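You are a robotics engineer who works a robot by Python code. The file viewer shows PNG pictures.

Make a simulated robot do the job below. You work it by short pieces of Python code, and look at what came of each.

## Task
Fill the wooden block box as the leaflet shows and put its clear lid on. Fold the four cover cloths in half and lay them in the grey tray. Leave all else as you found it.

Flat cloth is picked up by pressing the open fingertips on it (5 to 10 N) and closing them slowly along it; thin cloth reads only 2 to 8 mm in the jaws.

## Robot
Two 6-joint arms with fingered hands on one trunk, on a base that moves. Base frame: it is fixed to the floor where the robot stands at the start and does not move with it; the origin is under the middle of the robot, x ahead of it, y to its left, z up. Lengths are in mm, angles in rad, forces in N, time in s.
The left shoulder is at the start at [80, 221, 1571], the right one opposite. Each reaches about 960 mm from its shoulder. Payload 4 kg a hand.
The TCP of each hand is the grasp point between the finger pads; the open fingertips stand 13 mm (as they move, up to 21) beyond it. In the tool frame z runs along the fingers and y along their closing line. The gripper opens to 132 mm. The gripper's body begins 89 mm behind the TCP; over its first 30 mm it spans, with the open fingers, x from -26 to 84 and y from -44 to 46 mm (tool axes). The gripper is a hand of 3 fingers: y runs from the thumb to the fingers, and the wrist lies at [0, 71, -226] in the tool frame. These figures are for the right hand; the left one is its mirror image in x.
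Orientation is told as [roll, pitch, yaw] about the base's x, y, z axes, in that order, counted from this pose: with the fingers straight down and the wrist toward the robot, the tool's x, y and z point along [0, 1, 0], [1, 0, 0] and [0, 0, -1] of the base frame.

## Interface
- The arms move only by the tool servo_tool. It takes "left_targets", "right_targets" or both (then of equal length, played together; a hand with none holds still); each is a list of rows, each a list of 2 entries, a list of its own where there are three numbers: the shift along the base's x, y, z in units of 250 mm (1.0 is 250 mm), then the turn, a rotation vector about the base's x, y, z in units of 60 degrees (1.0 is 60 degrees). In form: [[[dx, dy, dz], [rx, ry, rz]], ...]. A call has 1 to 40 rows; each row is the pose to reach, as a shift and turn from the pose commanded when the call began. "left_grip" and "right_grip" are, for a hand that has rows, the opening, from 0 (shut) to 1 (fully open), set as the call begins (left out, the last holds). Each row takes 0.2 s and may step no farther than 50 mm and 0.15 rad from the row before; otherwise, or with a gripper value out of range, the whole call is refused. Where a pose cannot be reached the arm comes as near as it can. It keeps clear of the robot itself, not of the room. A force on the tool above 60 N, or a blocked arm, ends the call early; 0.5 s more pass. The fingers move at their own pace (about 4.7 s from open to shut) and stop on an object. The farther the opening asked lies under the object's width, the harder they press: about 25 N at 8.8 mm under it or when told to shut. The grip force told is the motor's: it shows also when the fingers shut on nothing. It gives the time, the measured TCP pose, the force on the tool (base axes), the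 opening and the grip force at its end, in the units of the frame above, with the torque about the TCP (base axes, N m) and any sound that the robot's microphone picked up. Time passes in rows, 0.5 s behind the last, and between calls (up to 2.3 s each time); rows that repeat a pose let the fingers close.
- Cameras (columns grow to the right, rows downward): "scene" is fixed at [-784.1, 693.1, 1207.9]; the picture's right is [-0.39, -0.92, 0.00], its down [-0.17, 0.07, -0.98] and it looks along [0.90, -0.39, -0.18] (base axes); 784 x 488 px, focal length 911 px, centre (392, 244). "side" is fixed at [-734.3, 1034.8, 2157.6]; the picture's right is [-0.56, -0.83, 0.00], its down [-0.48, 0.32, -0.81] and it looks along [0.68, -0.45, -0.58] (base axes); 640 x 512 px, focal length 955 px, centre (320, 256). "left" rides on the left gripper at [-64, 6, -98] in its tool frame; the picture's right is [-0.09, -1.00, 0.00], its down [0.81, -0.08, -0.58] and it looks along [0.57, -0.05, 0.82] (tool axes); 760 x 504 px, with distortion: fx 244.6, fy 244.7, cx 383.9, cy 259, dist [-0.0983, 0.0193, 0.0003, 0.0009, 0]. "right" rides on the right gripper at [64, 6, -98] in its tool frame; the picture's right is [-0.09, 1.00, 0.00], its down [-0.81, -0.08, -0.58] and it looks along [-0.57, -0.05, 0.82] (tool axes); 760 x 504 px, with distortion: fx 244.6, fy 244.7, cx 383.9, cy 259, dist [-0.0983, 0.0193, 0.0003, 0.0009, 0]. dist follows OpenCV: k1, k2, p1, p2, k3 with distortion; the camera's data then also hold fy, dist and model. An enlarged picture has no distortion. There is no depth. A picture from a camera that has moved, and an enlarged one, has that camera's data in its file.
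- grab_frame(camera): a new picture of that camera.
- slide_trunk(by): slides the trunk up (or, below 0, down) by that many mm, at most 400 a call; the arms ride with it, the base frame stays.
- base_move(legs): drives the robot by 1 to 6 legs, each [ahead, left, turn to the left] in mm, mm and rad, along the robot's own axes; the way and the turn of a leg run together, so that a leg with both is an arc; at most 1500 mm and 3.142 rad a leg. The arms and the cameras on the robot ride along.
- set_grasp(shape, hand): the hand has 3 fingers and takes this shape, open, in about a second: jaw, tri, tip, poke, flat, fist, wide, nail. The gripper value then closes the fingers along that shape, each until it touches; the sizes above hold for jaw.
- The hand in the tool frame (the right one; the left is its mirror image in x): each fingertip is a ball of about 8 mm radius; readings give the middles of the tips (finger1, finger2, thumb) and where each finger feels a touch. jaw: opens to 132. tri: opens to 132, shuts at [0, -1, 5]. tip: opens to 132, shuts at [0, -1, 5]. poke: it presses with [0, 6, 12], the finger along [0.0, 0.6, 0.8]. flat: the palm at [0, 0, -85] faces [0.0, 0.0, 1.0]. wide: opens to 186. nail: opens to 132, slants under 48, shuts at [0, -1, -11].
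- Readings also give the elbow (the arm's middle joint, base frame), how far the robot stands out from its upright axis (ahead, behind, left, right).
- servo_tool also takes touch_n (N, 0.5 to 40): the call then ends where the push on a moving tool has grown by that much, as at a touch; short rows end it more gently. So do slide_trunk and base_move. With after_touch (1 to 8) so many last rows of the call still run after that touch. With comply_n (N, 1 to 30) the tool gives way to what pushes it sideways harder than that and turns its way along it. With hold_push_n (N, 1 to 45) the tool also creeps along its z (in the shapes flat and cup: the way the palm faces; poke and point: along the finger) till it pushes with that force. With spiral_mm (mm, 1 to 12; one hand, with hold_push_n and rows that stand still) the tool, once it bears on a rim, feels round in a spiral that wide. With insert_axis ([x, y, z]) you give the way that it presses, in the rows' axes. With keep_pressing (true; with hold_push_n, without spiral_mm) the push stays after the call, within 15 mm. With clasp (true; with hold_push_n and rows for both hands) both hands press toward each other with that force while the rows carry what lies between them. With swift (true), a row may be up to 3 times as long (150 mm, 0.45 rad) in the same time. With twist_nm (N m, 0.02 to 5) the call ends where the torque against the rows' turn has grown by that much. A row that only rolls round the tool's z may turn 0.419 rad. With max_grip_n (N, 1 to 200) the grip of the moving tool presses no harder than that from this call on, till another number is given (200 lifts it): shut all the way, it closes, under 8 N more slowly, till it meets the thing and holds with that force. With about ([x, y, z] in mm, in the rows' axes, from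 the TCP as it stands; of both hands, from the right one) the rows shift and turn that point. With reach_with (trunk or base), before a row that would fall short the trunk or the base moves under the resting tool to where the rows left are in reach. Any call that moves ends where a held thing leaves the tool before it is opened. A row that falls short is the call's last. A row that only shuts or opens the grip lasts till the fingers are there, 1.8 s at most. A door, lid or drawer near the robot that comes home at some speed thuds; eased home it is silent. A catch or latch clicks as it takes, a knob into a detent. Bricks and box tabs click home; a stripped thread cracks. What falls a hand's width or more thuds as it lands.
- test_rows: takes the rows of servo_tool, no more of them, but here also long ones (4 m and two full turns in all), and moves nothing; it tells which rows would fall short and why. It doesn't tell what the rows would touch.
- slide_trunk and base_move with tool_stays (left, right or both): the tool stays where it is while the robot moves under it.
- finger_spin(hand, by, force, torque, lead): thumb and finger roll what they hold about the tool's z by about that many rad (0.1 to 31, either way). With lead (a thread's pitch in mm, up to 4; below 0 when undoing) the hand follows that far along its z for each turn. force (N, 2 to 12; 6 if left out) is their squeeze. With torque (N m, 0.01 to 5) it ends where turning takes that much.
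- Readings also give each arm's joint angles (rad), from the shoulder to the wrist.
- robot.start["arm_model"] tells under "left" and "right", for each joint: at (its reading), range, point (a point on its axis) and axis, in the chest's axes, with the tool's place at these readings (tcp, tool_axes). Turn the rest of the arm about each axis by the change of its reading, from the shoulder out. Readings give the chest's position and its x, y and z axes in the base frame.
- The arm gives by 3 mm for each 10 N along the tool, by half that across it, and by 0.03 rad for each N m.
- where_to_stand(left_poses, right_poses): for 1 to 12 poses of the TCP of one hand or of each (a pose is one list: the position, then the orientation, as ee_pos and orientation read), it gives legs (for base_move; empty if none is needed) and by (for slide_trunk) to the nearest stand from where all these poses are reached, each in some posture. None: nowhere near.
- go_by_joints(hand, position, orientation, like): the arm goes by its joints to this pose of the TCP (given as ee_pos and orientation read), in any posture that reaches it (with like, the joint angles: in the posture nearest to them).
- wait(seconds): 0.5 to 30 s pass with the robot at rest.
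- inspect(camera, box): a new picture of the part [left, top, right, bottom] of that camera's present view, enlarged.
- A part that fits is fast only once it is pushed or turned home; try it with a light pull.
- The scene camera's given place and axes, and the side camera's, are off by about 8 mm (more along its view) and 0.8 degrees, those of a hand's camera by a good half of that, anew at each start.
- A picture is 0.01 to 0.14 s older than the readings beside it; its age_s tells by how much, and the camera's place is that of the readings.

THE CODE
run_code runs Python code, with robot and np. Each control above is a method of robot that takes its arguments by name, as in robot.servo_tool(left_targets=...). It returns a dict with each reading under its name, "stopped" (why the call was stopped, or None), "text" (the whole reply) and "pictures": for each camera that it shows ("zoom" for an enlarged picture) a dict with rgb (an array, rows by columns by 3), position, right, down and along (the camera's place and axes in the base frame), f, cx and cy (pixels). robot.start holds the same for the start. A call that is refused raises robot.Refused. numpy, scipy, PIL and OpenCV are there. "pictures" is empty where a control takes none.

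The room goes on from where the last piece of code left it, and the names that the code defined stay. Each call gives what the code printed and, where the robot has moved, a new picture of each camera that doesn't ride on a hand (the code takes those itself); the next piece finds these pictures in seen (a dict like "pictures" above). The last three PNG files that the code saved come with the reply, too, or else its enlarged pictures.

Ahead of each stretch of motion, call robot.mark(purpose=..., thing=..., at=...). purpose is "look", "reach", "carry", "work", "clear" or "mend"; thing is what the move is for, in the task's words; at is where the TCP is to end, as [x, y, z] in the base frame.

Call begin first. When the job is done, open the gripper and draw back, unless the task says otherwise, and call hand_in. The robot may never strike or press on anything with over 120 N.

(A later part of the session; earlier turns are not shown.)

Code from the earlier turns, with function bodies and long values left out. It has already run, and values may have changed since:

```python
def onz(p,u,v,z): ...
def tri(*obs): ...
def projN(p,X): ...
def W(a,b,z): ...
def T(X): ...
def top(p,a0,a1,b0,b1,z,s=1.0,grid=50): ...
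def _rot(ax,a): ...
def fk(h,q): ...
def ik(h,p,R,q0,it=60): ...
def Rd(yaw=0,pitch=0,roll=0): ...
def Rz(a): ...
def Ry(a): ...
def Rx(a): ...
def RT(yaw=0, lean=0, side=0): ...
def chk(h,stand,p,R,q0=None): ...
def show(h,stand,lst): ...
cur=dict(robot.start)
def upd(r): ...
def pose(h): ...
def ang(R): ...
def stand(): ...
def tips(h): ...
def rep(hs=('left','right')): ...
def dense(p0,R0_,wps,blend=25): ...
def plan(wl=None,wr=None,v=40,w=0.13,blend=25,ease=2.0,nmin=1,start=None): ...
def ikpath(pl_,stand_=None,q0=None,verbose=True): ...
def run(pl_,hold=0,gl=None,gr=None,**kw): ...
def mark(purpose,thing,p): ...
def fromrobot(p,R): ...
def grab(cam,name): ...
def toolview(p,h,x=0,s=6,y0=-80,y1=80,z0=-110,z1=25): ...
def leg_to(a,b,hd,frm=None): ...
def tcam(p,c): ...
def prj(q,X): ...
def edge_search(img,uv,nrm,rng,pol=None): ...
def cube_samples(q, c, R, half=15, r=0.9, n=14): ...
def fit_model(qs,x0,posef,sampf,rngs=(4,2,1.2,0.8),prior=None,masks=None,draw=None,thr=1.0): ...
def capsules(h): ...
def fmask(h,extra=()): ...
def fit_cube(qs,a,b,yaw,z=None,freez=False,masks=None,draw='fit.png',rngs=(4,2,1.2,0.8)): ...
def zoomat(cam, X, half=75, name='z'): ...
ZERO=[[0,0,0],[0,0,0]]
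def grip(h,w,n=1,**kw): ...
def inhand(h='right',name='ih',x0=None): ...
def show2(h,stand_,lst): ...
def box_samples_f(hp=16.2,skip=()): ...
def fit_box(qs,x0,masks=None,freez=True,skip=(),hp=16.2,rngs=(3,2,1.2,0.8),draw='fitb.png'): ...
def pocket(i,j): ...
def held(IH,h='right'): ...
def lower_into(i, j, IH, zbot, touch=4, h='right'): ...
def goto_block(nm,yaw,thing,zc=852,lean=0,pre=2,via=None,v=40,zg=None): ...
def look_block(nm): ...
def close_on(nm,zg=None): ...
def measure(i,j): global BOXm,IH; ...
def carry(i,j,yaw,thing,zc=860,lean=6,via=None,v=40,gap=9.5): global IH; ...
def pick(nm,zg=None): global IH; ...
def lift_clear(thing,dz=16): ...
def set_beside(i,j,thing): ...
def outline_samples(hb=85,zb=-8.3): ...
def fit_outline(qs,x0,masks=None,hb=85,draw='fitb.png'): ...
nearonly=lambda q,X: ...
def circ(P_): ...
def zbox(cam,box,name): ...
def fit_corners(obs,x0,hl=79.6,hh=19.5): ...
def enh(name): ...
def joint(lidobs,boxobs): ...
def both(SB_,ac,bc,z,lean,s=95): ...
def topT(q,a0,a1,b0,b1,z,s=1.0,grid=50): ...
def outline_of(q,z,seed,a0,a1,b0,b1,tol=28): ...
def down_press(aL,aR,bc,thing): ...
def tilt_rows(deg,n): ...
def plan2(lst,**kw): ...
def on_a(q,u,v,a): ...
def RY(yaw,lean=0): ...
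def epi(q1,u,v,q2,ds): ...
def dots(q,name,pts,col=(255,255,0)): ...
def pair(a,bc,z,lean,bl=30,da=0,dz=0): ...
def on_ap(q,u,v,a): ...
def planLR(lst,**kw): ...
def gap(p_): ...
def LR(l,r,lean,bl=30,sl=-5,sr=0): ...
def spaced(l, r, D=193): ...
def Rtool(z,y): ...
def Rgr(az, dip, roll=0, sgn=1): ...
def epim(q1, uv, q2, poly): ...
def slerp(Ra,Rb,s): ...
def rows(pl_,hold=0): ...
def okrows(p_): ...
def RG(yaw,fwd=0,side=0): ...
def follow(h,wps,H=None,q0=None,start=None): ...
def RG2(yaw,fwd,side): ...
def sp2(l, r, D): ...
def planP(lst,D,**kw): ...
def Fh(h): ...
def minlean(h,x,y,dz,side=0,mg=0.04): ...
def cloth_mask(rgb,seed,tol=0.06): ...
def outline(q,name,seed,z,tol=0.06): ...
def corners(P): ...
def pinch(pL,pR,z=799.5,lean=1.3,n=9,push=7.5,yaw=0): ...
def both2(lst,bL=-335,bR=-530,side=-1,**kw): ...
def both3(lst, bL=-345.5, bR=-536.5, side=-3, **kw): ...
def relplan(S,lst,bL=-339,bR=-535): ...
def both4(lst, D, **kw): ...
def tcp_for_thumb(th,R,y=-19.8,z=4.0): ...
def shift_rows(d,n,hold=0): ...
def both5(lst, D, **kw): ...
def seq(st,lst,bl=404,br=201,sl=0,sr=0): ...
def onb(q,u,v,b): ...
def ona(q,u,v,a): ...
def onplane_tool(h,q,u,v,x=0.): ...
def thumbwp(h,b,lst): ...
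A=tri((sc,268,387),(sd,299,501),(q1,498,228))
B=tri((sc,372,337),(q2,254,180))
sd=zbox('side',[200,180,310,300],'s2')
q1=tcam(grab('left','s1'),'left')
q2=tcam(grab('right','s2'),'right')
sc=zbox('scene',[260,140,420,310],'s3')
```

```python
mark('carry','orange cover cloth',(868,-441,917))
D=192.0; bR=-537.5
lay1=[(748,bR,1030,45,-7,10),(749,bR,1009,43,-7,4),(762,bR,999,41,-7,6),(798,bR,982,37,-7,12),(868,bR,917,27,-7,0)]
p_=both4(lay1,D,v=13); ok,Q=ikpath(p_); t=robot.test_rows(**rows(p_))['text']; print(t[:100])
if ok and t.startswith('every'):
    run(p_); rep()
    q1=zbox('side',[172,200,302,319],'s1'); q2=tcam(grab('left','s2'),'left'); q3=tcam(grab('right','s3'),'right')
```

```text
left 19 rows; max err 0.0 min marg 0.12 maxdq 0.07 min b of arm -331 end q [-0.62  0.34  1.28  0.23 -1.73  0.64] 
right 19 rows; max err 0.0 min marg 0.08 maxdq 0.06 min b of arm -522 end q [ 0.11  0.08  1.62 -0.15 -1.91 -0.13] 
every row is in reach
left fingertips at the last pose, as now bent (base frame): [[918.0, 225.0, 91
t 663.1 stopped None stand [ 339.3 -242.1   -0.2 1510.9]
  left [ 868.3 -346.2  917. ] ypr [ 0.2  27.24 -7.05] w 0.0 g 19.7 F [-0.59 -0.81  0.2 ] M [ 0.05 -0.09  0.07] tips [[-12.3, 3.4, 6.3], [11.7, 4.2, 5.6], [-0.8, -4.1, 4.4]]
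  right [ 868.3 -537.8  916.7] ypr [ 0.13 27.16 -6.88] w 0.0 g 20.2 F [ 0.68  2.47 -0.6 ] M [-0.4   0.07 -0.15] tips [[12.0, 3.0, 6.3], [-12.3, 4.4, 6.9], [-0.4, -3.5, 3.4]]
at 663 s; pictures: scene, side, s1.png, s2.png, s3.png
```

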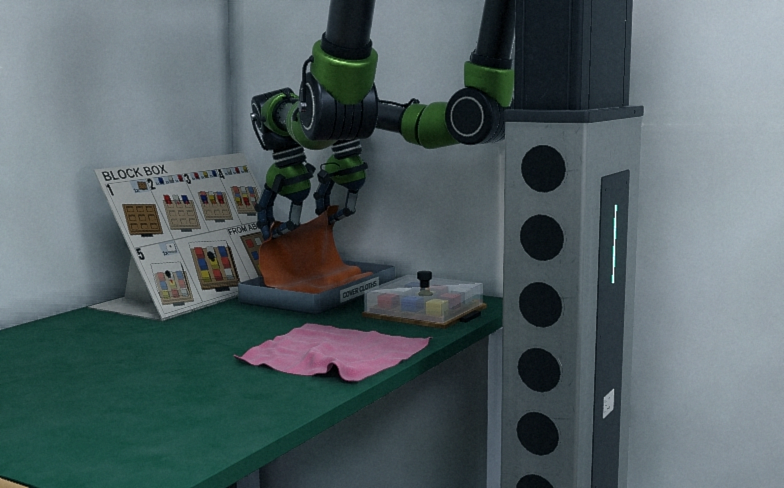

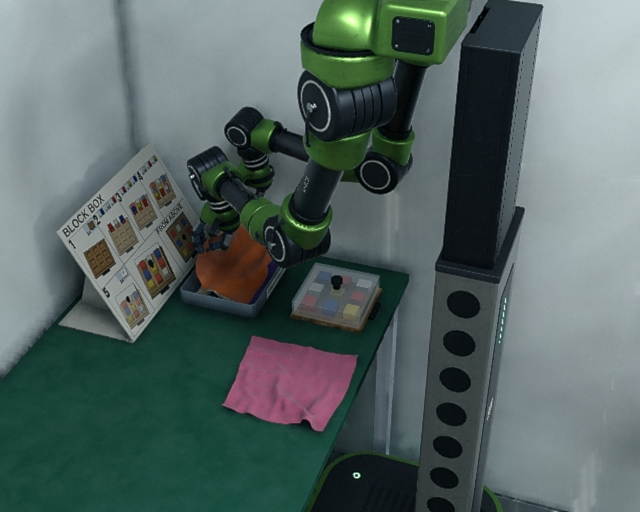

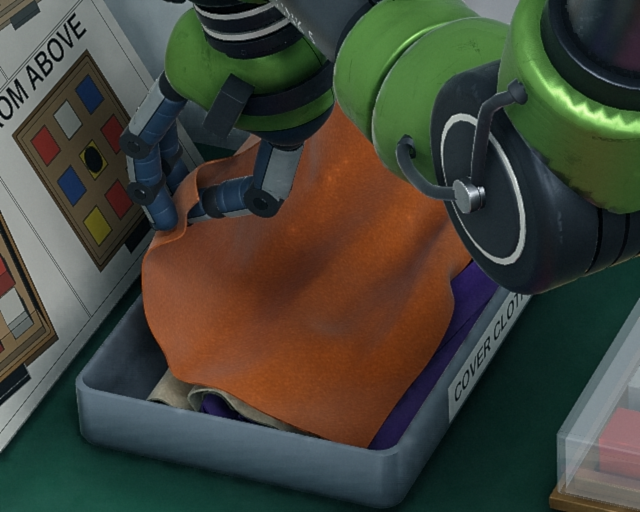

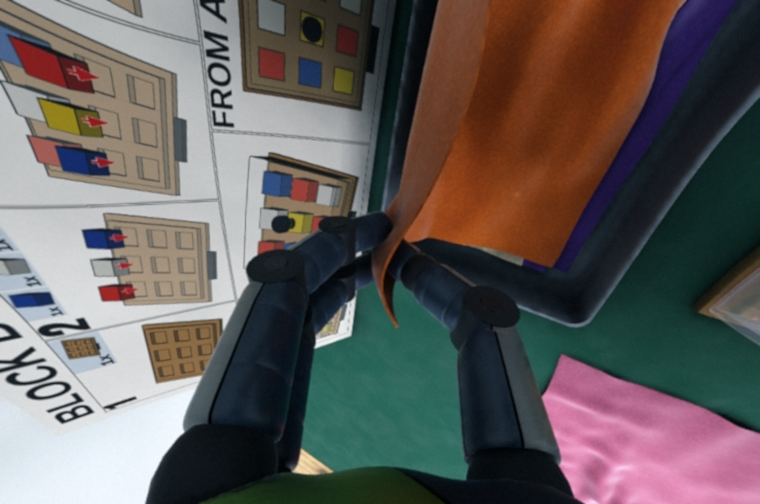

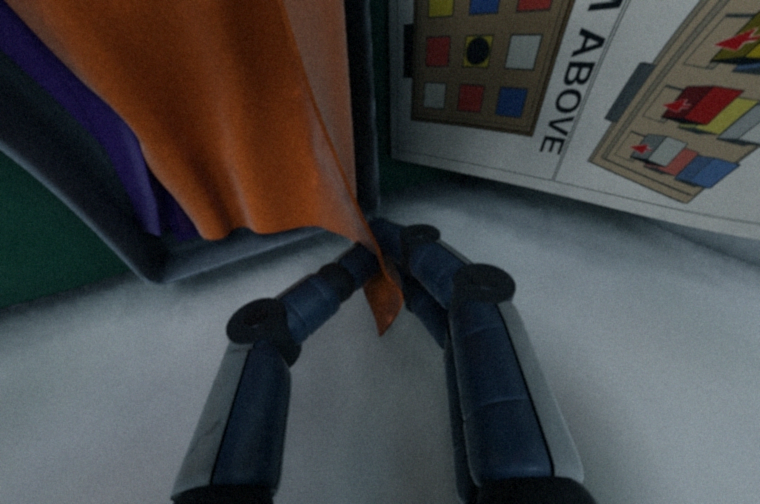

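```python
for uv in [(554,266),(598,185),(640,105),(662,50),(685,3)]: print('L',uv,onz(q2,*uv,793).round(0),onz(q2,*uv,803).round(0))
for uv in [(203,238),(150,162),(122,117),(22,10)]: print('R',uv,onz(q3,*uv,795).round(0),onz(q3,*uv,805).round(0))
for uv in [(368,445),(420,375),(452,305),(472,262)]: print('S',uv,onz(q1,*uv,793).round(0),onz(q1,*uv,803).round(0))
print(tri((q2,554,266),(q1,368,446)))
sc=zbox('scene',[230,180,400,320],'s1')
print('held corners', [onplane_tool('left',q2,397,326,x).round() for x in (18,22,26)],[onplane_tool('right',q3,382,335,x).round() for x in (-18,-22,-26)])
```

```text
L (554, 266) [ 761. -325.  793.] [ 764. -328.  803.]
L (598, 185) [ 761. -395.  793.] [ 764. -395.  803.]
L (640, 105) [ 760. -448.  793.] [ 763. -445.  803.]
L (662, 50) [ 765. -475.  793.] [ 768. -472.  803.]
L (685, 3) [ 768. -494.  793.] [ 770. -489.  803.]
R (203, 238) [ 770. -566.  795.] [ 773. -561.  805.]
R (150, 162) [ 766. -503.  795.] [ 769. -501.  805.]
R (122, 117) [ 765. -477.  795.] [ 769. -476.  805.]
R (22, 10) [ 759. -439.  795.] [ 763. -440.  805.]
S (368, 445) [ 758. -329.  793.] [ 753. -318.  803.]
S (420, 375) [ 756. -397.  793.] [ 751. -385.  803.]
S (452, 305) [ 764. -464.  793.] [ 759. -451.  803.]
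S (472, 262) [ 769. -507.  793.] [ 764. -494.  803.]
(array([ 759.44, -326.24,  793.8 ]), [2.5, 2.5])
held corners [array([ 18.,  -8., -29.]), array([ 22.,  -9., -26.]), array([ 26.,  -9., -23.])] [array([-18.,   0., -29.]), array([-22.,  -0., -26.]), array([-26.,  -1., -23.])]
at 663 s; pictures: s1.png
```

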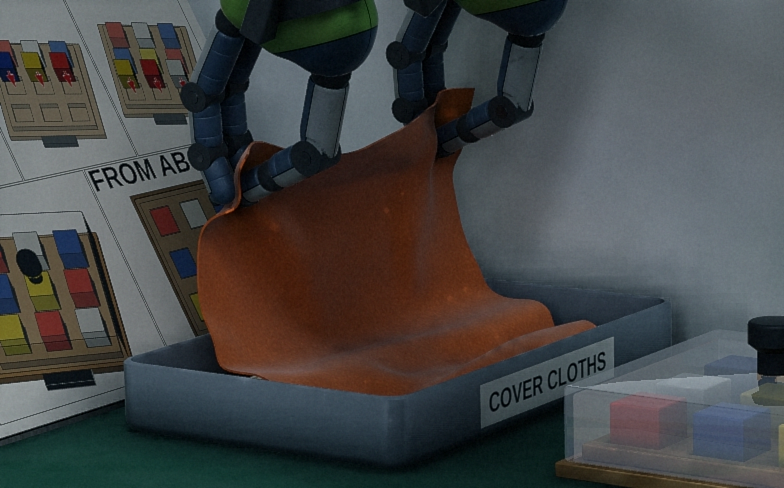

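```python
mark('work','orange cover cloth',(791,-441,826))
lay2=[(840,bR,902,27,-7,15,-3,-1),(811,bR,869,28,-7,15,-7,-4),(799,bR,845,28,-7,8,-9,-6),(796,bR,830,28,-7,0,-10,-8)]
p_=both4(lay2,D,v=11); ok,Q=ikpath(p_); t=robot.test_rows(**rows(p_))['text']; print(t[:30])
if ok and t.startswith('every'):
    run(p_); rep()
    sc=zbox('scene',[230,220,400,326],'s1'); q2=tcam(grab('left','s2'),'left'); q3=tcam(grab('right','s3'),'right'); q1=zbox('side',[172,215,302,319],'s4')
```

```text
left 14 rows; max err 0.0 min marg 0.29 maxdq 0.03 min b of arm -326 end q [-0.74  0.19  1.21  0.23 -1.47  0.7 ] 
right 14 rows; max err 0.0 min marg 0.10 maxdq 0.03 min b of arm -518 end q [ 0.13 -0.1   1.56 -0.15 -1.66 -0.12] 
every row is in reach
left fin
t 666.5 stopped None stand [ 339.3 -242.1   -0.2 1510.9]
  left [ 785.4 -345.6  821.3] ypr [-0.28 27.81 -7.13] w 0.0 g 19.8 F [-0.28 -1.4   0.2 ] M [ 0.09 -0.05  0.11] tips [[-12.3, 3.4, 6.3], [11.7, 4.2, 5.6], [-0.8, -4.1, 4.4]]
  right [ 795.6 -537.9  830.2] ypr [-0.23 27.47 -7.13] w 0.0 g 20.3 F [ 0.56  2.81 -0.4 ] M [-0.38  0.07 -0.14] tips [[12.0, 3.0, 6.3], [-12.3, 4.4, 6.9], [-0.4, -3.5, 3.4]]
at 667 s; pictures: scene, side, s2.png, s3.png, s4.png
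```

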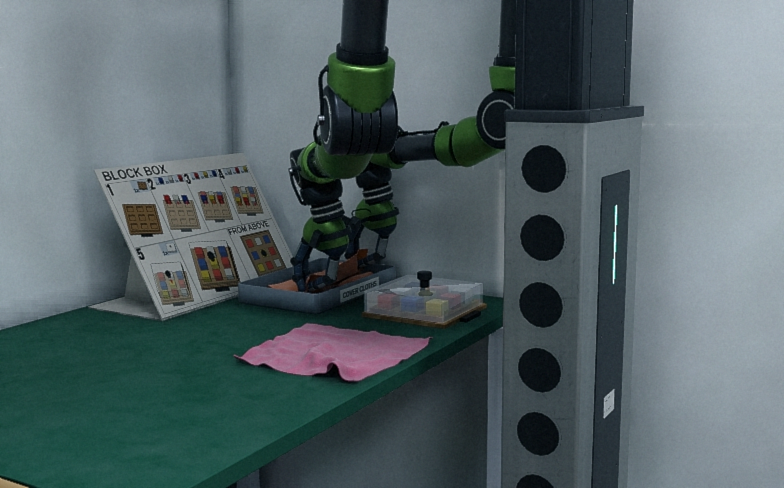

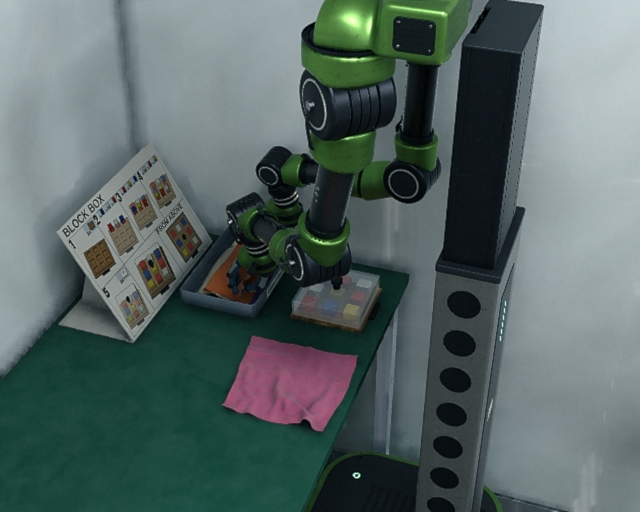

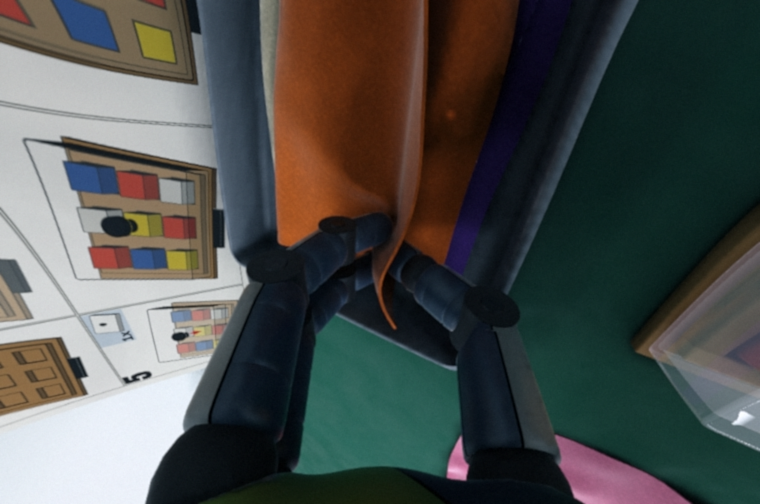

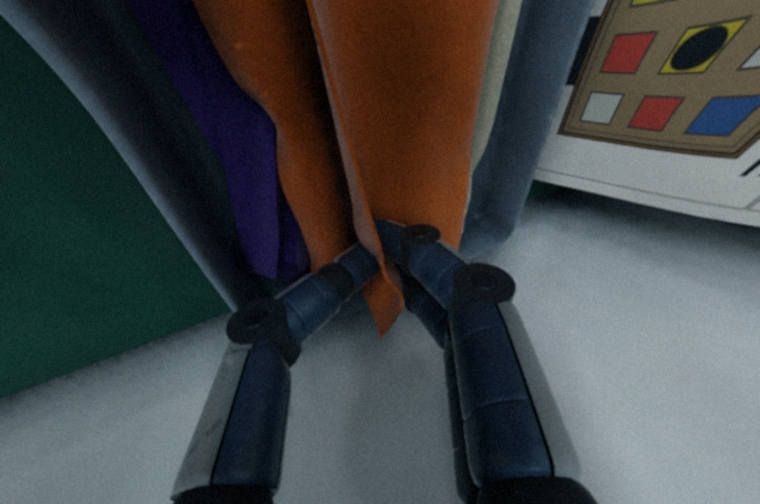

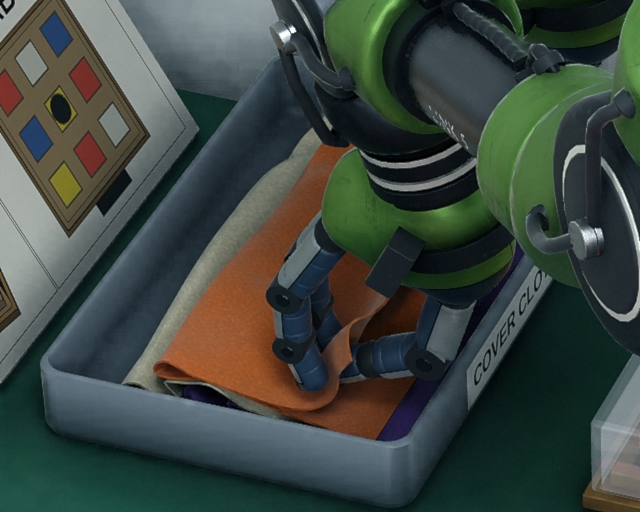

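```python
q1=zbox('side',[195,270,265,312],'s1'); enh('s1')
for uv in [(278,240),(274,150),(279,10)]: print('L fold',onz(q2,*uv,810).round(0))
for uv in [(460,245),(472,150),(497,10)]: print('R fold',onz(q3,*uv,812).round(0))
for uv in [(446,262),(470,180),(517,20)]: print('L edge',onz(q2,*uv,795).round(0))
for uv in [(311,270),(279,170),(268,110),(200,20)]: print('R edge',onz(q3,*uv,799).round(0))
```

```text
L fold [ 872. -320.  810.]
L fold [ 872. -381.  810.]
L fold [ 867. -448.  810.]
R fold [ 868. -569.  812.]
R fold [ 862. -502.  812.]
R fold [ 862. -445.  812.]
L edge [ 758. -340.  795.]
L edge [ 759. -386.  795.]
L edge [ 758. -449.  795.]
R edge [ 766. -557.  799.]
R edge [ 766. -497.  799.]
R edge [ 768. -474.  799.]
R edge [ 756. -448.  799.]
at 667 s; pictures: s1.png
```

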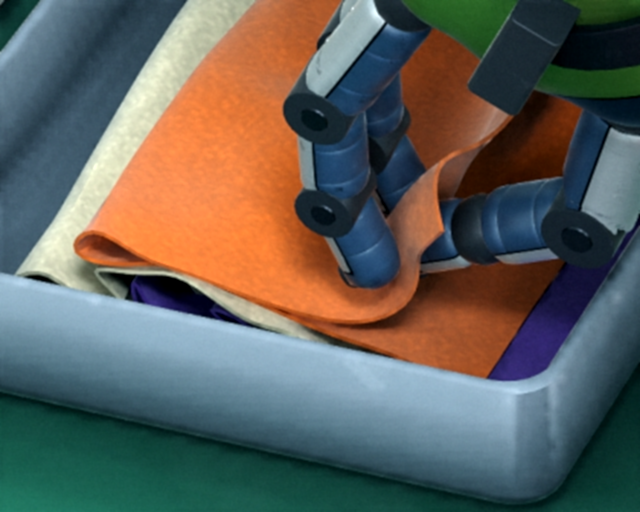

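```python
top=[(78,246),(100,235),(160,258),(250,295),(320,318),(375,320),(410,295),(420,255),(442,232)]
bot=[(78,246),(95,260),(160,268),(250,302),(330,335),(420,365),(484,382)]
for b in (-320,-324):
    for nm,pts in (('top',top),('bot',bot)):
        P=np.array([onb(q1,*uv,b) for uv in pts]); print(b,nm,np.linalg.norm(np.diff(P,axis=0),axis=1).sum().round(),P[:,[0,2]].round().tolist())
```

```text
-320 top 126.0 [[867.0, 811.0], [860.0, 817.0], [844.0, 813.0], [819.0, 808.0], [799.0, 806.0], [784.0, 809.0], [774.0, 820.0], [770.0, 833.0], [764.0, 842.0]]
-320 bot 115.0 [[867.0, 811.0], [862.0, 808.0], [844.0, 810.0], [819.0, 806.0], [797.0, 801.0], [772.0, 798.0], [754.0, 797.0]]
-324 top 126.0 [[869.0, 808.0], [862.0, 813.0], [846.0, 810.0], [821.0, 805.0], [801.0, 802.0], [786.0, 806.0], [776.0, 816.0], [772.0, 830.0], [766.0, 839.0]]
-324 bot 115.0 [[869.0, 808.0], [864.0, 805.0], [846.0, 807.0], [821.0, 802.0], [799.0, 797.0], [774.0, 794.0], [756.0, 794.0]]
at 667 s; pictures: none, as the robot has not moved
```

```python
mark('clear','orange cover cloth',(785,-441,905))
pl,Rl=pose('left'); pr,Rr=pose('right')
p_={}
for h,(p,R) in (('left',(pl,Rl)),('right',(pr,Rr))):
    p_[h]=[(p+np.array([-6*s,0,80*s**1.15]),Ry(-np.radians(4*s))@R) for s in np.arange(1,16)/15]
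ok,_=ikpath(p_)
run(p_,gl=84,gr=84); rep()
q2=tcam(grab('left','s2'),'left'); q3=tcam(grab('right','s3'),'right'); q1=zbox('side',[172,215,302,319],'s4')
```

```text
left 15 rows; max err 0.0 min marg 0.35 maxdq 0.02 min b of arm -325 end q [-0.78  0.1   1.53  0.19 -1.66  0.77] 
right 15 rows; max err 0.0 min marg 0.19 maxdq 0.02 min b of arm -518 end q [ 0.14 -0.18  1.86 -0.14 -1.82 -0.15] 
t 670.0 stopped None stand [ 339.3 -242.1   -0.2 1510.9]
  left [ 779.6 -344.9  901.4] ypr [-0.92 31.55 -7.37] w 83.6 g 0.0 F [-0.5  -1.37 -0.1 ] M [ 0.13 -0.07  0.12] tips [[-11.7, 50.2, 5.8], [11.7, 49.9, 4.9], [0.5, -50.4, 4.6]]
  right [ 790.  -537.4  910.4] ypr [-0.82 31.75 -7.51] w 83.0 g 0.0 F [ 0.82  2.49 -1.4 ] M [-0.43  0.03 -0.2 ] tips [[12.0, 50.1, 4.5], [-11.6, 50.3, 5.1], [0.5, -50.6, 4.4]]
at 670 s; pictures: scene, side, s2.png, s3.png, s4.png
```

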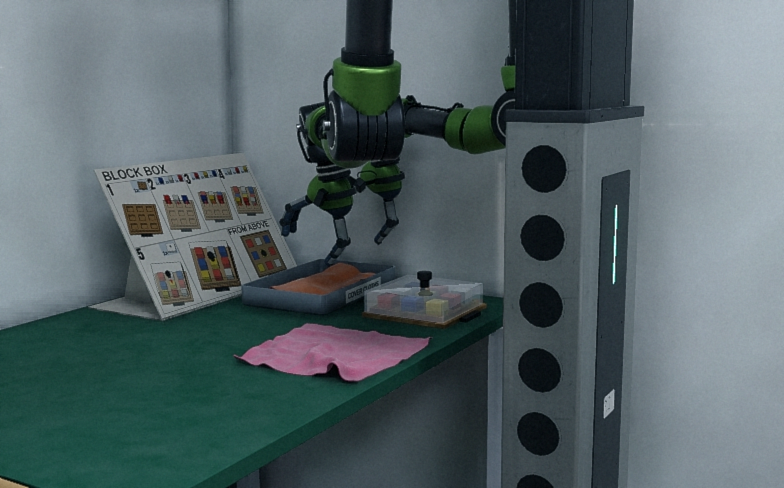

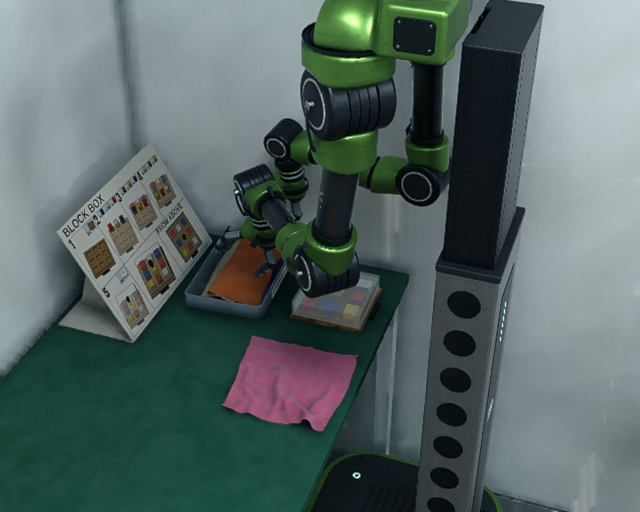

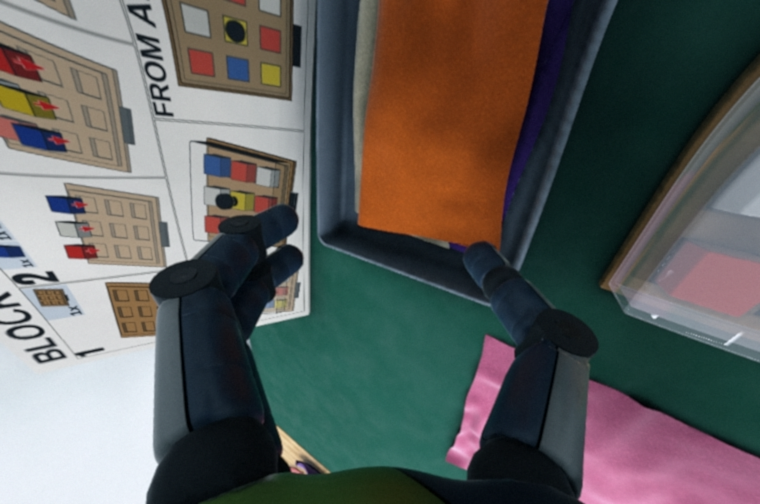

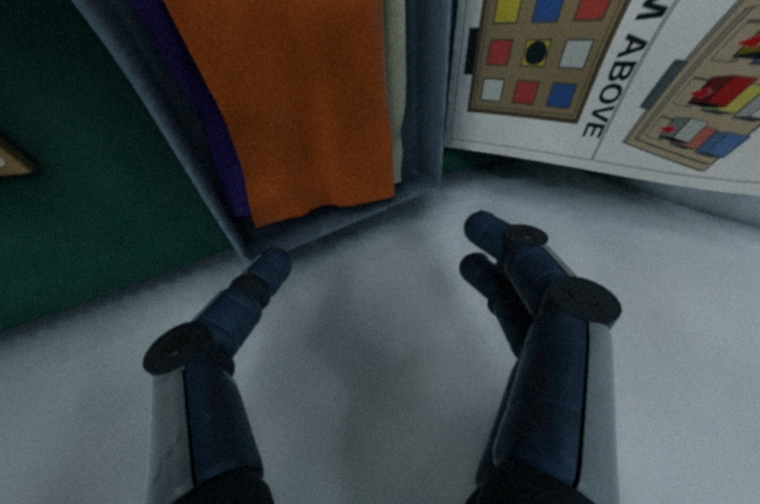

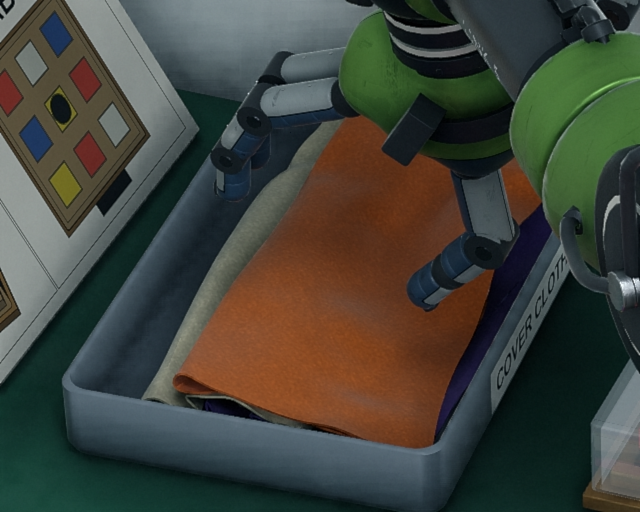

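```python
for uv in [(68,382),(430,448)]: print('tray',onz(q1,*uv,821.5).round(1))
for uv in [(360,226),(362,150),(378,5)]: print('L fold',onz(q2,*uv,810).round(0))
for uv in [(500,246),(510,160),(548,5)]: print('L edge',onz(q2,*uv,797).round(0))
for uv in [(395,196),(386,100),(383,5)]: print('R fold',onz(q3,*uv,812).round(0))
for uv in [(255,226),(232,140),(165,5)]: print('R edge',onz(q3,*uv,802).round(0))
sd=zbox('side',[210,320,380,445],'s1'); sc=zbox('scene',[225,300,445,400],'s2')
```

```text
tray [ 894.4 -284.7  821.5]
tray [ 715.  -296.3  821.5]
L fold [ 855. -311.  810.]
L fold [ 862. -380.  810.]
L fold [ 863. -482.  810.]
L edge [ 730. -332.  797.]
L edge [ 745. -395.  797.]
L edge [ 752. -484.  797.]
R fold [ 866. -568.  812.]
R fold [ 858. -487.  812.]
R fold [ 857. -434.  812.]
R edge [ 743. -559.  802.]
R edge [ 750. -497.  802.]
R edge [ 744. -435.  802.]
at 670 s; pictures: s1.png, s2.png
```

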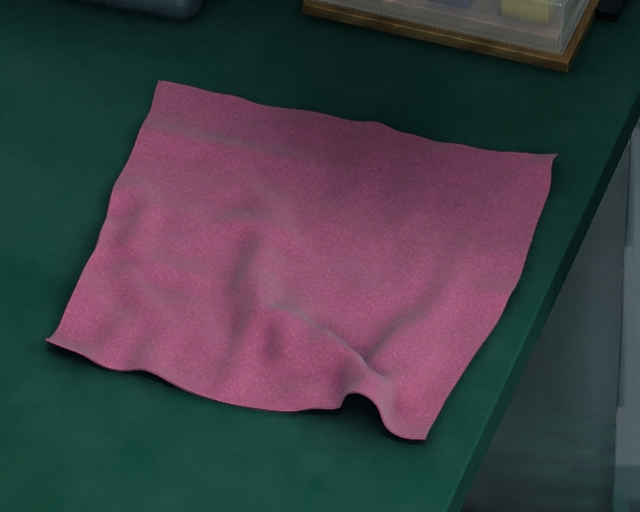

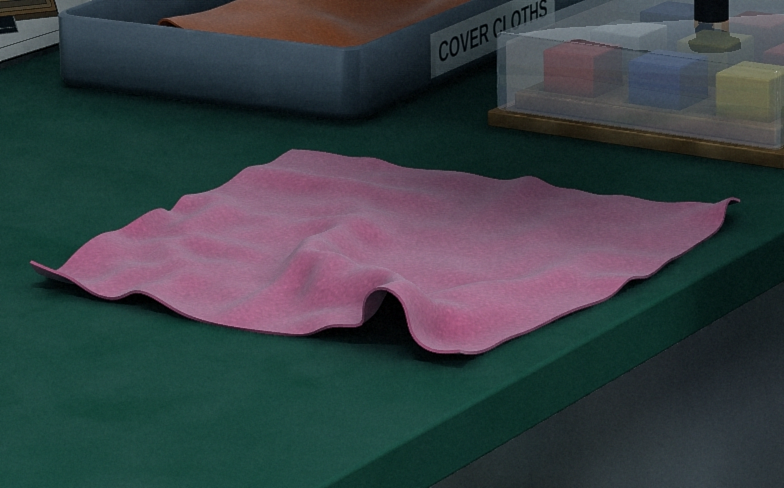

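```python
for a_,b_ in [((426,438),(478,353)),((556,155),(740,200)),((46,341),(31,262)),((159,81),(293,150)),((355,393),(385,288))]:
    print(tri((sd,*a_),(sc,*b_)),onz(sd,*a_,783).round())
for uv in [(450,390),(500,320),(525,265),(548,200)]: print('near edge',onz(sd,*uv,783).round())
for uv in [(447,510),(520,350),(600,175),(638,100)]: print('table edge',onz(sd,*uv,782).round())
for uv in [(470,151),(390,126),(300,113)]: print('right edge',onz(sd,*uv,783).round())
```

```text
(array([457.29, -13.38, 785.54]), [3.0, 3.0]) [460. -13. 783.]
(array([ 462.2 , -245.24,  789.79]), [0.7, 0.7]) [ 465. -252.  783.]
(array([674.23,  -1.39, 794.03]), [0.3, 0.3]) [680. -11. 783.]
(array([ 708.11, -235.98,  782.59]), [0.4, 0.4]) [ 708. -235.  783.]
(array([497.25,  -9.6 , 807.74]), [1.5, 1.5]) [507. -31. 783.]
near edge [460. -51. 783.]
near edge [ 452. -111.  783.]
near edge [ 453. -158.  783.]
near edge [ 457. -213.  783.]
table edge [433.  31. 782.]
table edge [434. -94. 782.]
table edge [ 436. -245.  782.]
table edge [ 435. -317.  782.]
right edge [ 513. -238.  783.]
right edge [ 564. -243.  783.]
right edge [ 618. -236.  783.]
at 670 s; pictures: none, as the robot has not moved
```

```python
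a0,b0,_,H0=stand()
mark('reach','pink cover cloth',(440,-128,910))
p_=plan(wl=[((a0+440,b0+94,912),RT(0,45,0),0)],wr=[((a0+440,b0-94,912),RT(0,45,0),0)],v=40)
ok,_=ikpath(p_); gap(p_)
if ok:
    run(p_); rep()
    if cur['stopped'] is None:
        upd(robot.base_move(legs=[leg_to(2,-128,0)])); rep()
        L=tcam(grab('left','s1'),'left'); R_=tcam(grab('right','s2'),'right'); q3=zbox('side',[172,215,312,327],'s3')
```

```text
left 8 rows; max err 0.0 min marg 0.34 maxdq 0.07 min b of arm -317 end q [-0.47 -0.27  1.9  -0.04 -1.55  0.47] 
right 8 rows; max err 0.0 min marg 0.20 maxdq 0.11 min b of arm -509 end q [-0.47 -0.27  1.9  -0.04 -1.55  0.47] 
gap [193. 192. 191. 190. 190. 189. 188. 188.]
t 672.2 stopped None stand [ 339.3 -242.1   -0.2 1510.9]
  left [ 779.2 -148.3  912.6] ypr [ 0.4  45.09  0.29] w 83.6 g 0.0 F [-0.43 -2.29  0.  ] M [ 0.23 -0.06  0.25] tips [[-11.7, 50.2, 5.8], [11.7, 49.9, 4.9], [0.5, -50.4, 4.6]]
  right [ 778.7 -335.2  911.8] ypr [ 0.03 44.92  0.1 ] w 83.0 g 0.1 F [ 1.9   2.95 -0.4 ] M [-0.41  0.2  -0.31] tips [[12.0, 50.1, 4.5], [-11.6, 50.3, 5.1], [0.5, -50.6, 4.4]]
t 675.0 stopped None stand [   2.8 -127.4   -0.1 1510.9]
  left [438.4 -31.2 912.8] ypr [ 0.49 45.09  0.34] w 83.6 g 0.1 F [-0.32 -2.48 -0.6 ] M [ 0.23 -0.07  0.25] tips [[-11.7, 50.2, 5.8], [11.7, 49.9, 4.9], [0.5, -50.4, 4.6]]
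  right [ 438.7 -218.4  912.4] ypr [ 0.36 45.03  0.33] w 83.0 g 0.0 F [ 1.49  3.24 -1.1 ] M [-0.46  0.09 -0.34] tips [[12.0, 50.1, 4.5], [-11.6, 50.3, 5.1], [0.5, -50.6, 4.4]]
at 675 s; pictures: scene, side, s1.png, s2.png, s3.png
```

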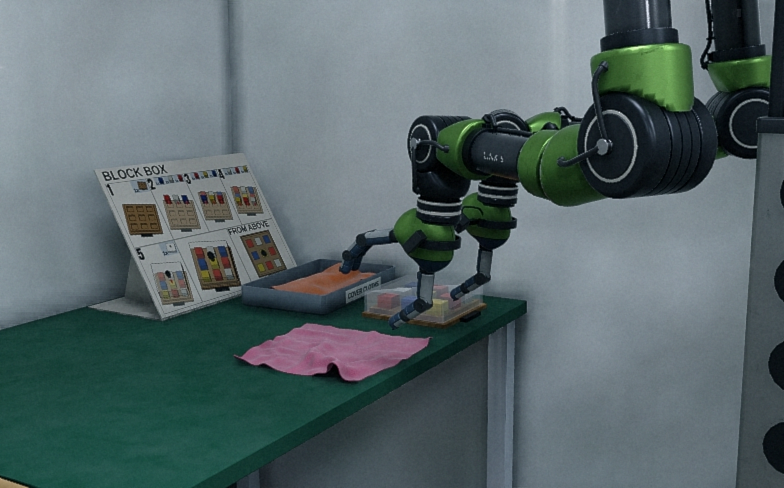

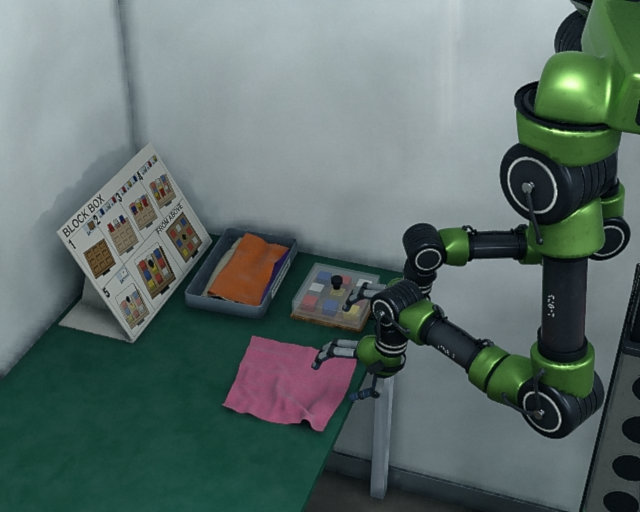

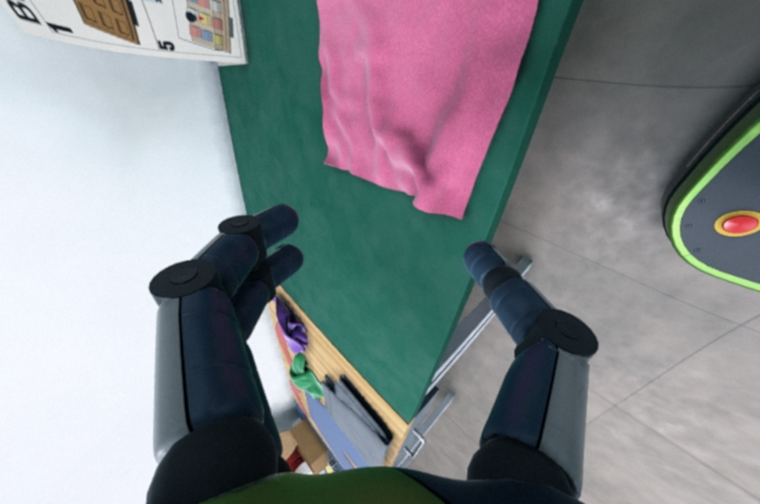

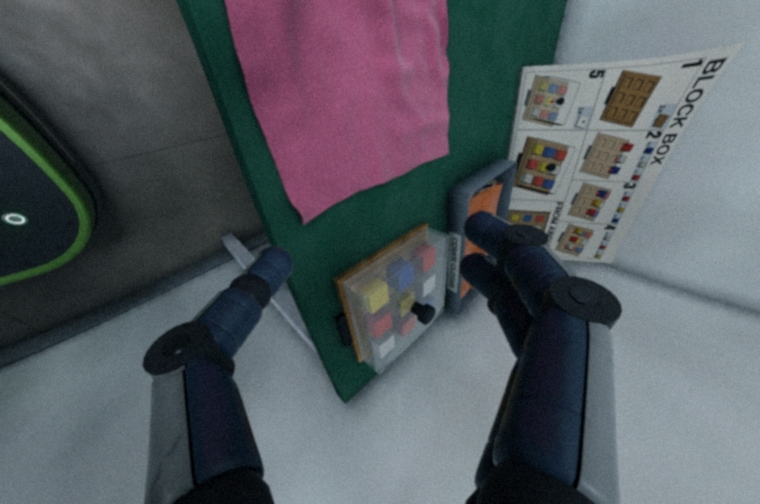

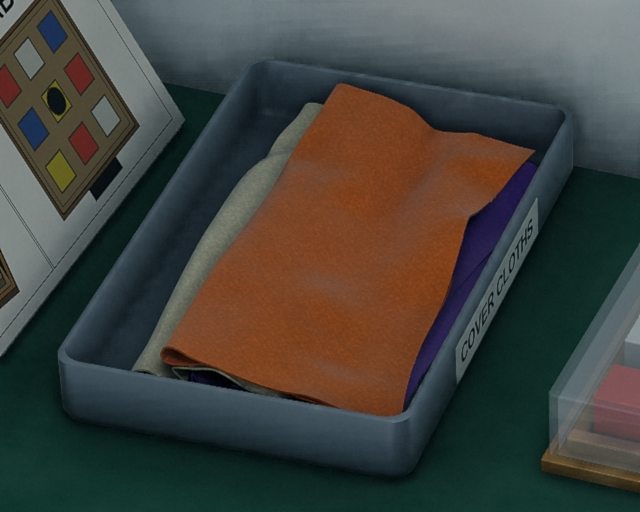

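```python
TRAY=[onz(q3,*uv,821.5).round(1) for uv in [(62,355),(402,420),(571,110),(262,60)]]; print(TRAY)
q1=zbox('left',[400,0,600,260],'s1'); q2=zbox('right',[170,0,370,260],'s2'); enh('s1'); enh('s2')
```

```text
[array([ 894.9, -284.3,  821.5]), array([ 712.5, -293.8,  821.5]), array([ 731.2, -578.3,  821.5]), array([ 910.8, -566.1,  821.5])]
at 675 s; pictures: s1.png, s2.png
```

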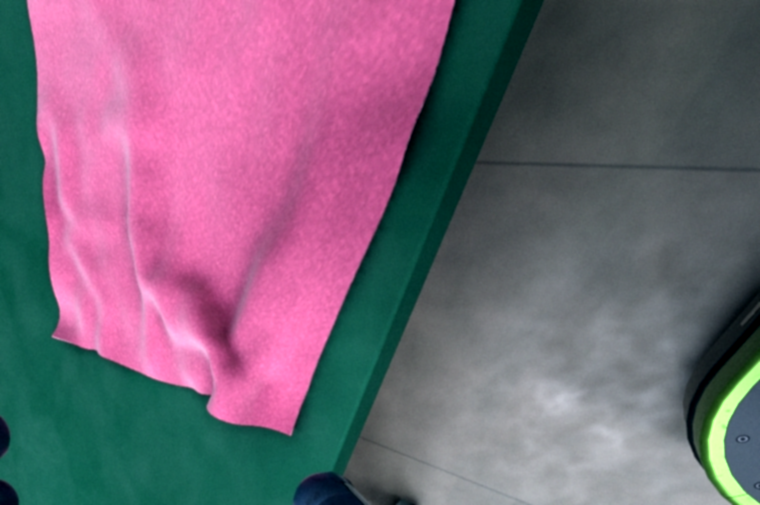

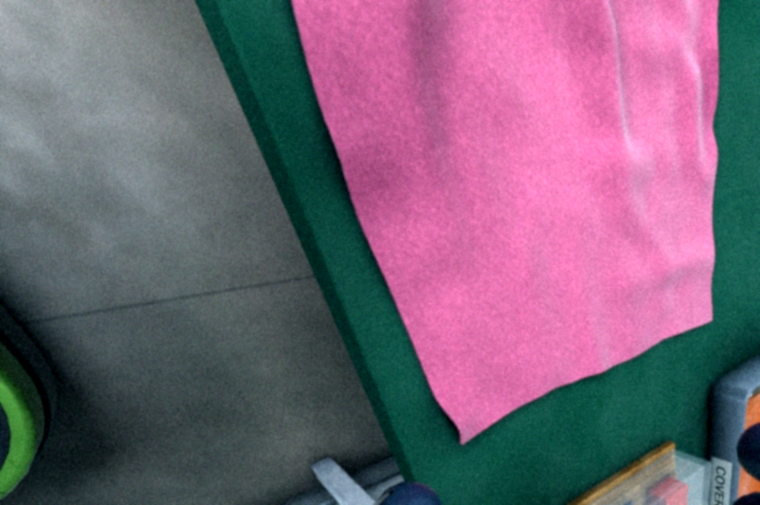

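```python
for uv in [(525,3),(460,160),(402,300),(332,470)]: print('L edge',uv,onz(q1,*uv,781.5).round(1))
for uv in [(213,3),(283,160),(343,300),(418,480)]: print('R edge',uv,onz(q2,*uv,781.5).round(1))
for uv in [(292,434),(315,370),(350,285),(405,155),(453,3),(255,426)]: print('L cloth',uv,onz(q1,*uv,784).round(1))
for uv in [(463,442),(430,390),(390,290),(340,160),(292,3),(520,407),(580,380)]: print('R cloth',uv,onz(q2,*uv,785).round(1))
```

```text
L edge (525, 3) [ 431.9 -159.7  781.5]
L edge (460, 160) [ 432.1 -123.2  781.5]
L edge (402, 300) [432.4 -78.2 781.5]
L edge (332, 470) [432.8   4.  781.5]
R edge (213, 3) [429.1 -93.5 781.5]
R edge (283, 160) [ 430.7 -128.5  781.5]
R edge (343, 300) [ 431.9 -172.1  781.5]
R edge (418, 480) [ 433.1 -258.3  781.5]
L cloth (292, 434) [459.   -6.6 784. ]
L cloth (315, 370) [457.8 -41.9 784. ]
L cloth (350, 285) [454.6 -80.  784. ]
L cloth (405, 155) [ 450.5 -123.8  784. ]
L cloth (453, 3) [ 451.9 -161.2  784. ]
L cloth (255, 426) [481.9  -2.  784. ]
R cloth (463, 442) [ 461.2 -246.8  785. ]
R cloth (430, 390) [ 452.9 -215.3  785. ]
R cloth (390, 290) [ 450.  -171.2  785. ]
R cloth (340, 160) [ 447.9 -129.   785. ]
R cloth (292, 3) [449.7 -91.7 785. ]
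R cloth (520, 407) [ 500.5 -240.6  785. ]
R cloth (580, 380) [ 548.3 -239.   785. ]
at 675 s; pictures: none, as the robot has not moved
```

```python
mark('reach','pink cover cloth',(453,-126,758))
p_=plan(wl=[((436,-32,795),RT(0,45,0),14),((437.5,-32,768),RT(0,45,0),4),((437.5,-32,759),RT(0,45,0),0)],wr=[((437,-220,792),RT(0,45,0),14),((468,-220,769),RT(0,45,0),4),((468.5,-220,759),RT(0,45,0),0)],v=26)
ok,_=ikpath(p_)
run(p_); rep(); print(tips('left').round(1),tips('right').round(1))
if cur['stopped'] is None:
    mark('work','pink cover cloth',(416,-126,755))
    r_=[ZERO]*5+shift_rows((-40,0,0),17)
    upd(robot.servo_tool(left_targets=r_,right_targets=r_,hold_push_n=8,insert_axis=[0,0,-1]))
    rep(); print(tips('left').round(1),tips('right').round(1))
q1=zbox('left',[230,60,630,360],'s1'); q2=zbox('right',[130,60,530,360],'s2'); q3=zbox('scene',[225,300,485,440],'s3')
```

```text
left 9 rows; max err 0.0 min marg 0.48 maxdq 0.09 min b of arm -32 end q [-0.47 -0.17  1.35 -0.04 -1.1   0.49] 
right 9 rows; max err 0.0 min marg 0.47 maxdq 0.10 min b of arm -379 end q [-0.44 -0.09  1.27 -0.04 -1.1   0.45] 
t 677.3 stopped None stand [   2.8 -127.4   -0.1 1510.9]
  left [438.5 -32.1 758.4] ypr [ 0.32 45.09  0.23] w 83.6 g 0.1 F [-0.71 -2.33  0.3 ] M [ 0.21 -0.04  0.26] tips [[-11.7, 50.2, 5.8], [11.7, 49.9, 4.9], [0.5, -50.4, 4.6]]
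  right [ 469.3 -220.6  759.1] ypr [ 0.47 45.03  0.5 ] w 83.0 g 0.1 F [ 1.67  3.48 -0.7 ] M [-0.51  0.13 -0.36] tips [[12.0, 50.1, 4.5], [-11.6, 50.3, 5.1], [0.5, -50.6, 4.4]]
[[478.1 -43.7 789.9]
 [477.2 -20.3 790.3]
 [406.2 -31.8 719.5]] [[ 507.8 -208.5  791.4]
 [ 508.5 -232.1  791.1]
 [ 436.7 -220.2  720.2]]
t 682.4 stopped None stand [   2.8 -127.5   -0.1 1511. ]
  left [403.6 -34.3 756.6] ypr [ 0.32 46.01  0.11] w 83.0 g 0.0 F [ 6.68 -2.38  9.7 ] M [ 0.29 -0.21  0.28] tips [[-12.0, 49.6, 5.5], [12.0, 49.9, 4.4], [0.5, -50.4, 4.6]]
  right [ 435.  -218.7  755.2] ypr [ 0.45 45.89  0.68] w 83.3 g 0.1 F [9.49 3.86 9.7 ] M [-0.53 -0.11 -0.38] tips [[11.4, 50.0, 5.7], [-12.5, 48.3, 5.0], [0.5, -50.6, 4.4]]
[[442.  -46.1 788.5]
 [441.3 -22.1 789.4]
 [371.9 -34.  717.1]] [[ 473.8 -207.3  787.2]
 [ 472.3 -231.2  786.3]
 [ 402.9 -218.1  715.8]]
at 682 s; pictures: scene, side, s1.png, s2.png, s3.png
```

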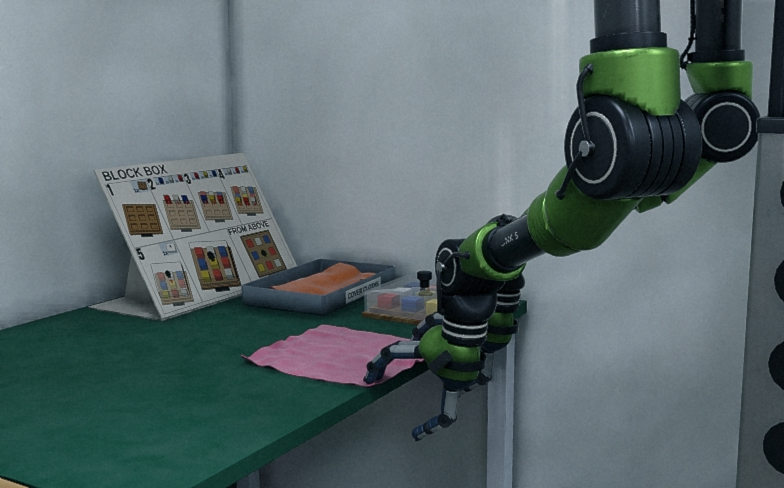

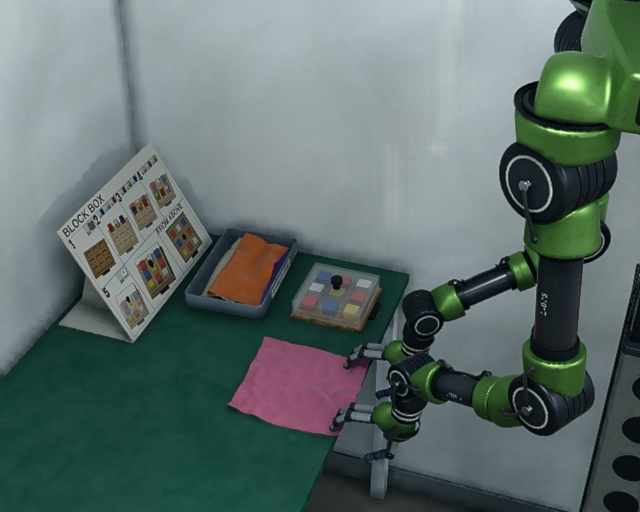

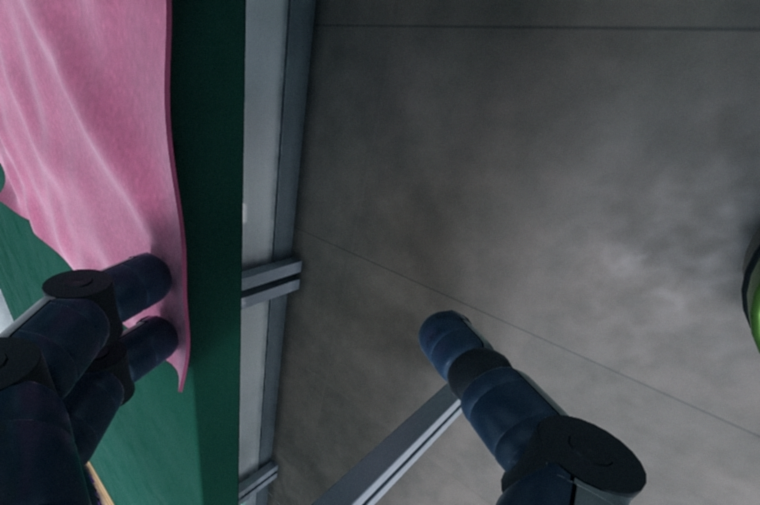

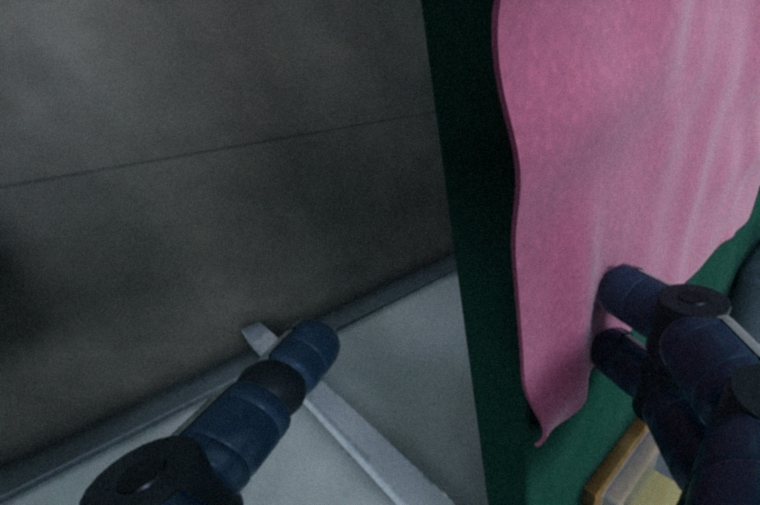

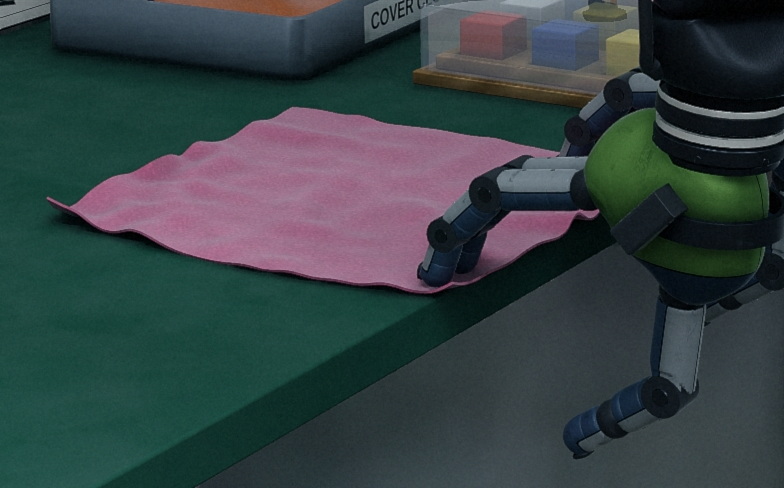

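```python
for uv in [(182,390),(188,340),(185,280),(172,150),(168,5)]: print('L',uv,onz(q1,*uv,783).round(1),onz(q1,*uv,786).round(1))
for uv in [(540,445),(522,380),(513,260),(516,160),(494,30)]: print('R',uv,onz(q2,*uv,783).round(1),onz(q2,*uv,786).round(1))
print('table',onz(q1,200,450,781.5).round(1),onz(q2,530,490,781.5).round(1))
```

```text
L (182, 390) [437.2   2.7 783. ] [430.9  -3.8 786. ]
L (188, 340) [428.7 -26.8 783. ] [422.9 -31.5 786. ]
L (185, 280) [427.2 -49.9 783. ] [421.6 -53.1 786. ]
L (172, 150) [428.3 -84.7 783. ] [422.5 -85.8 786. ]
L (168, 5) [ 424.7 -111.2  783. ] [ 419.2 -110.7  786. ]
R (540, 445) [ 435.9 -249.3  783. ] [ 431.6 -242.6  786. ]
R (522, 380) [ 427.2 -214.8  783. ] [ 423.5 -210.5  786. ]
R (513, 260) [ 425. -181.  783.] [ 421.5 -179.   786. ]
R (516, 160) [ 426.5 -163.   783. ] [ 422.9 -162.2  786. ]
R (494, 30) [ 422.3 -145.7  783. ] [ 418.9 -146.   786. ]
table [429.5  33.8 781.5] [ 432.6 -272.5  781.5]
at 682 s; pictures: none, as the robot has not moved
```

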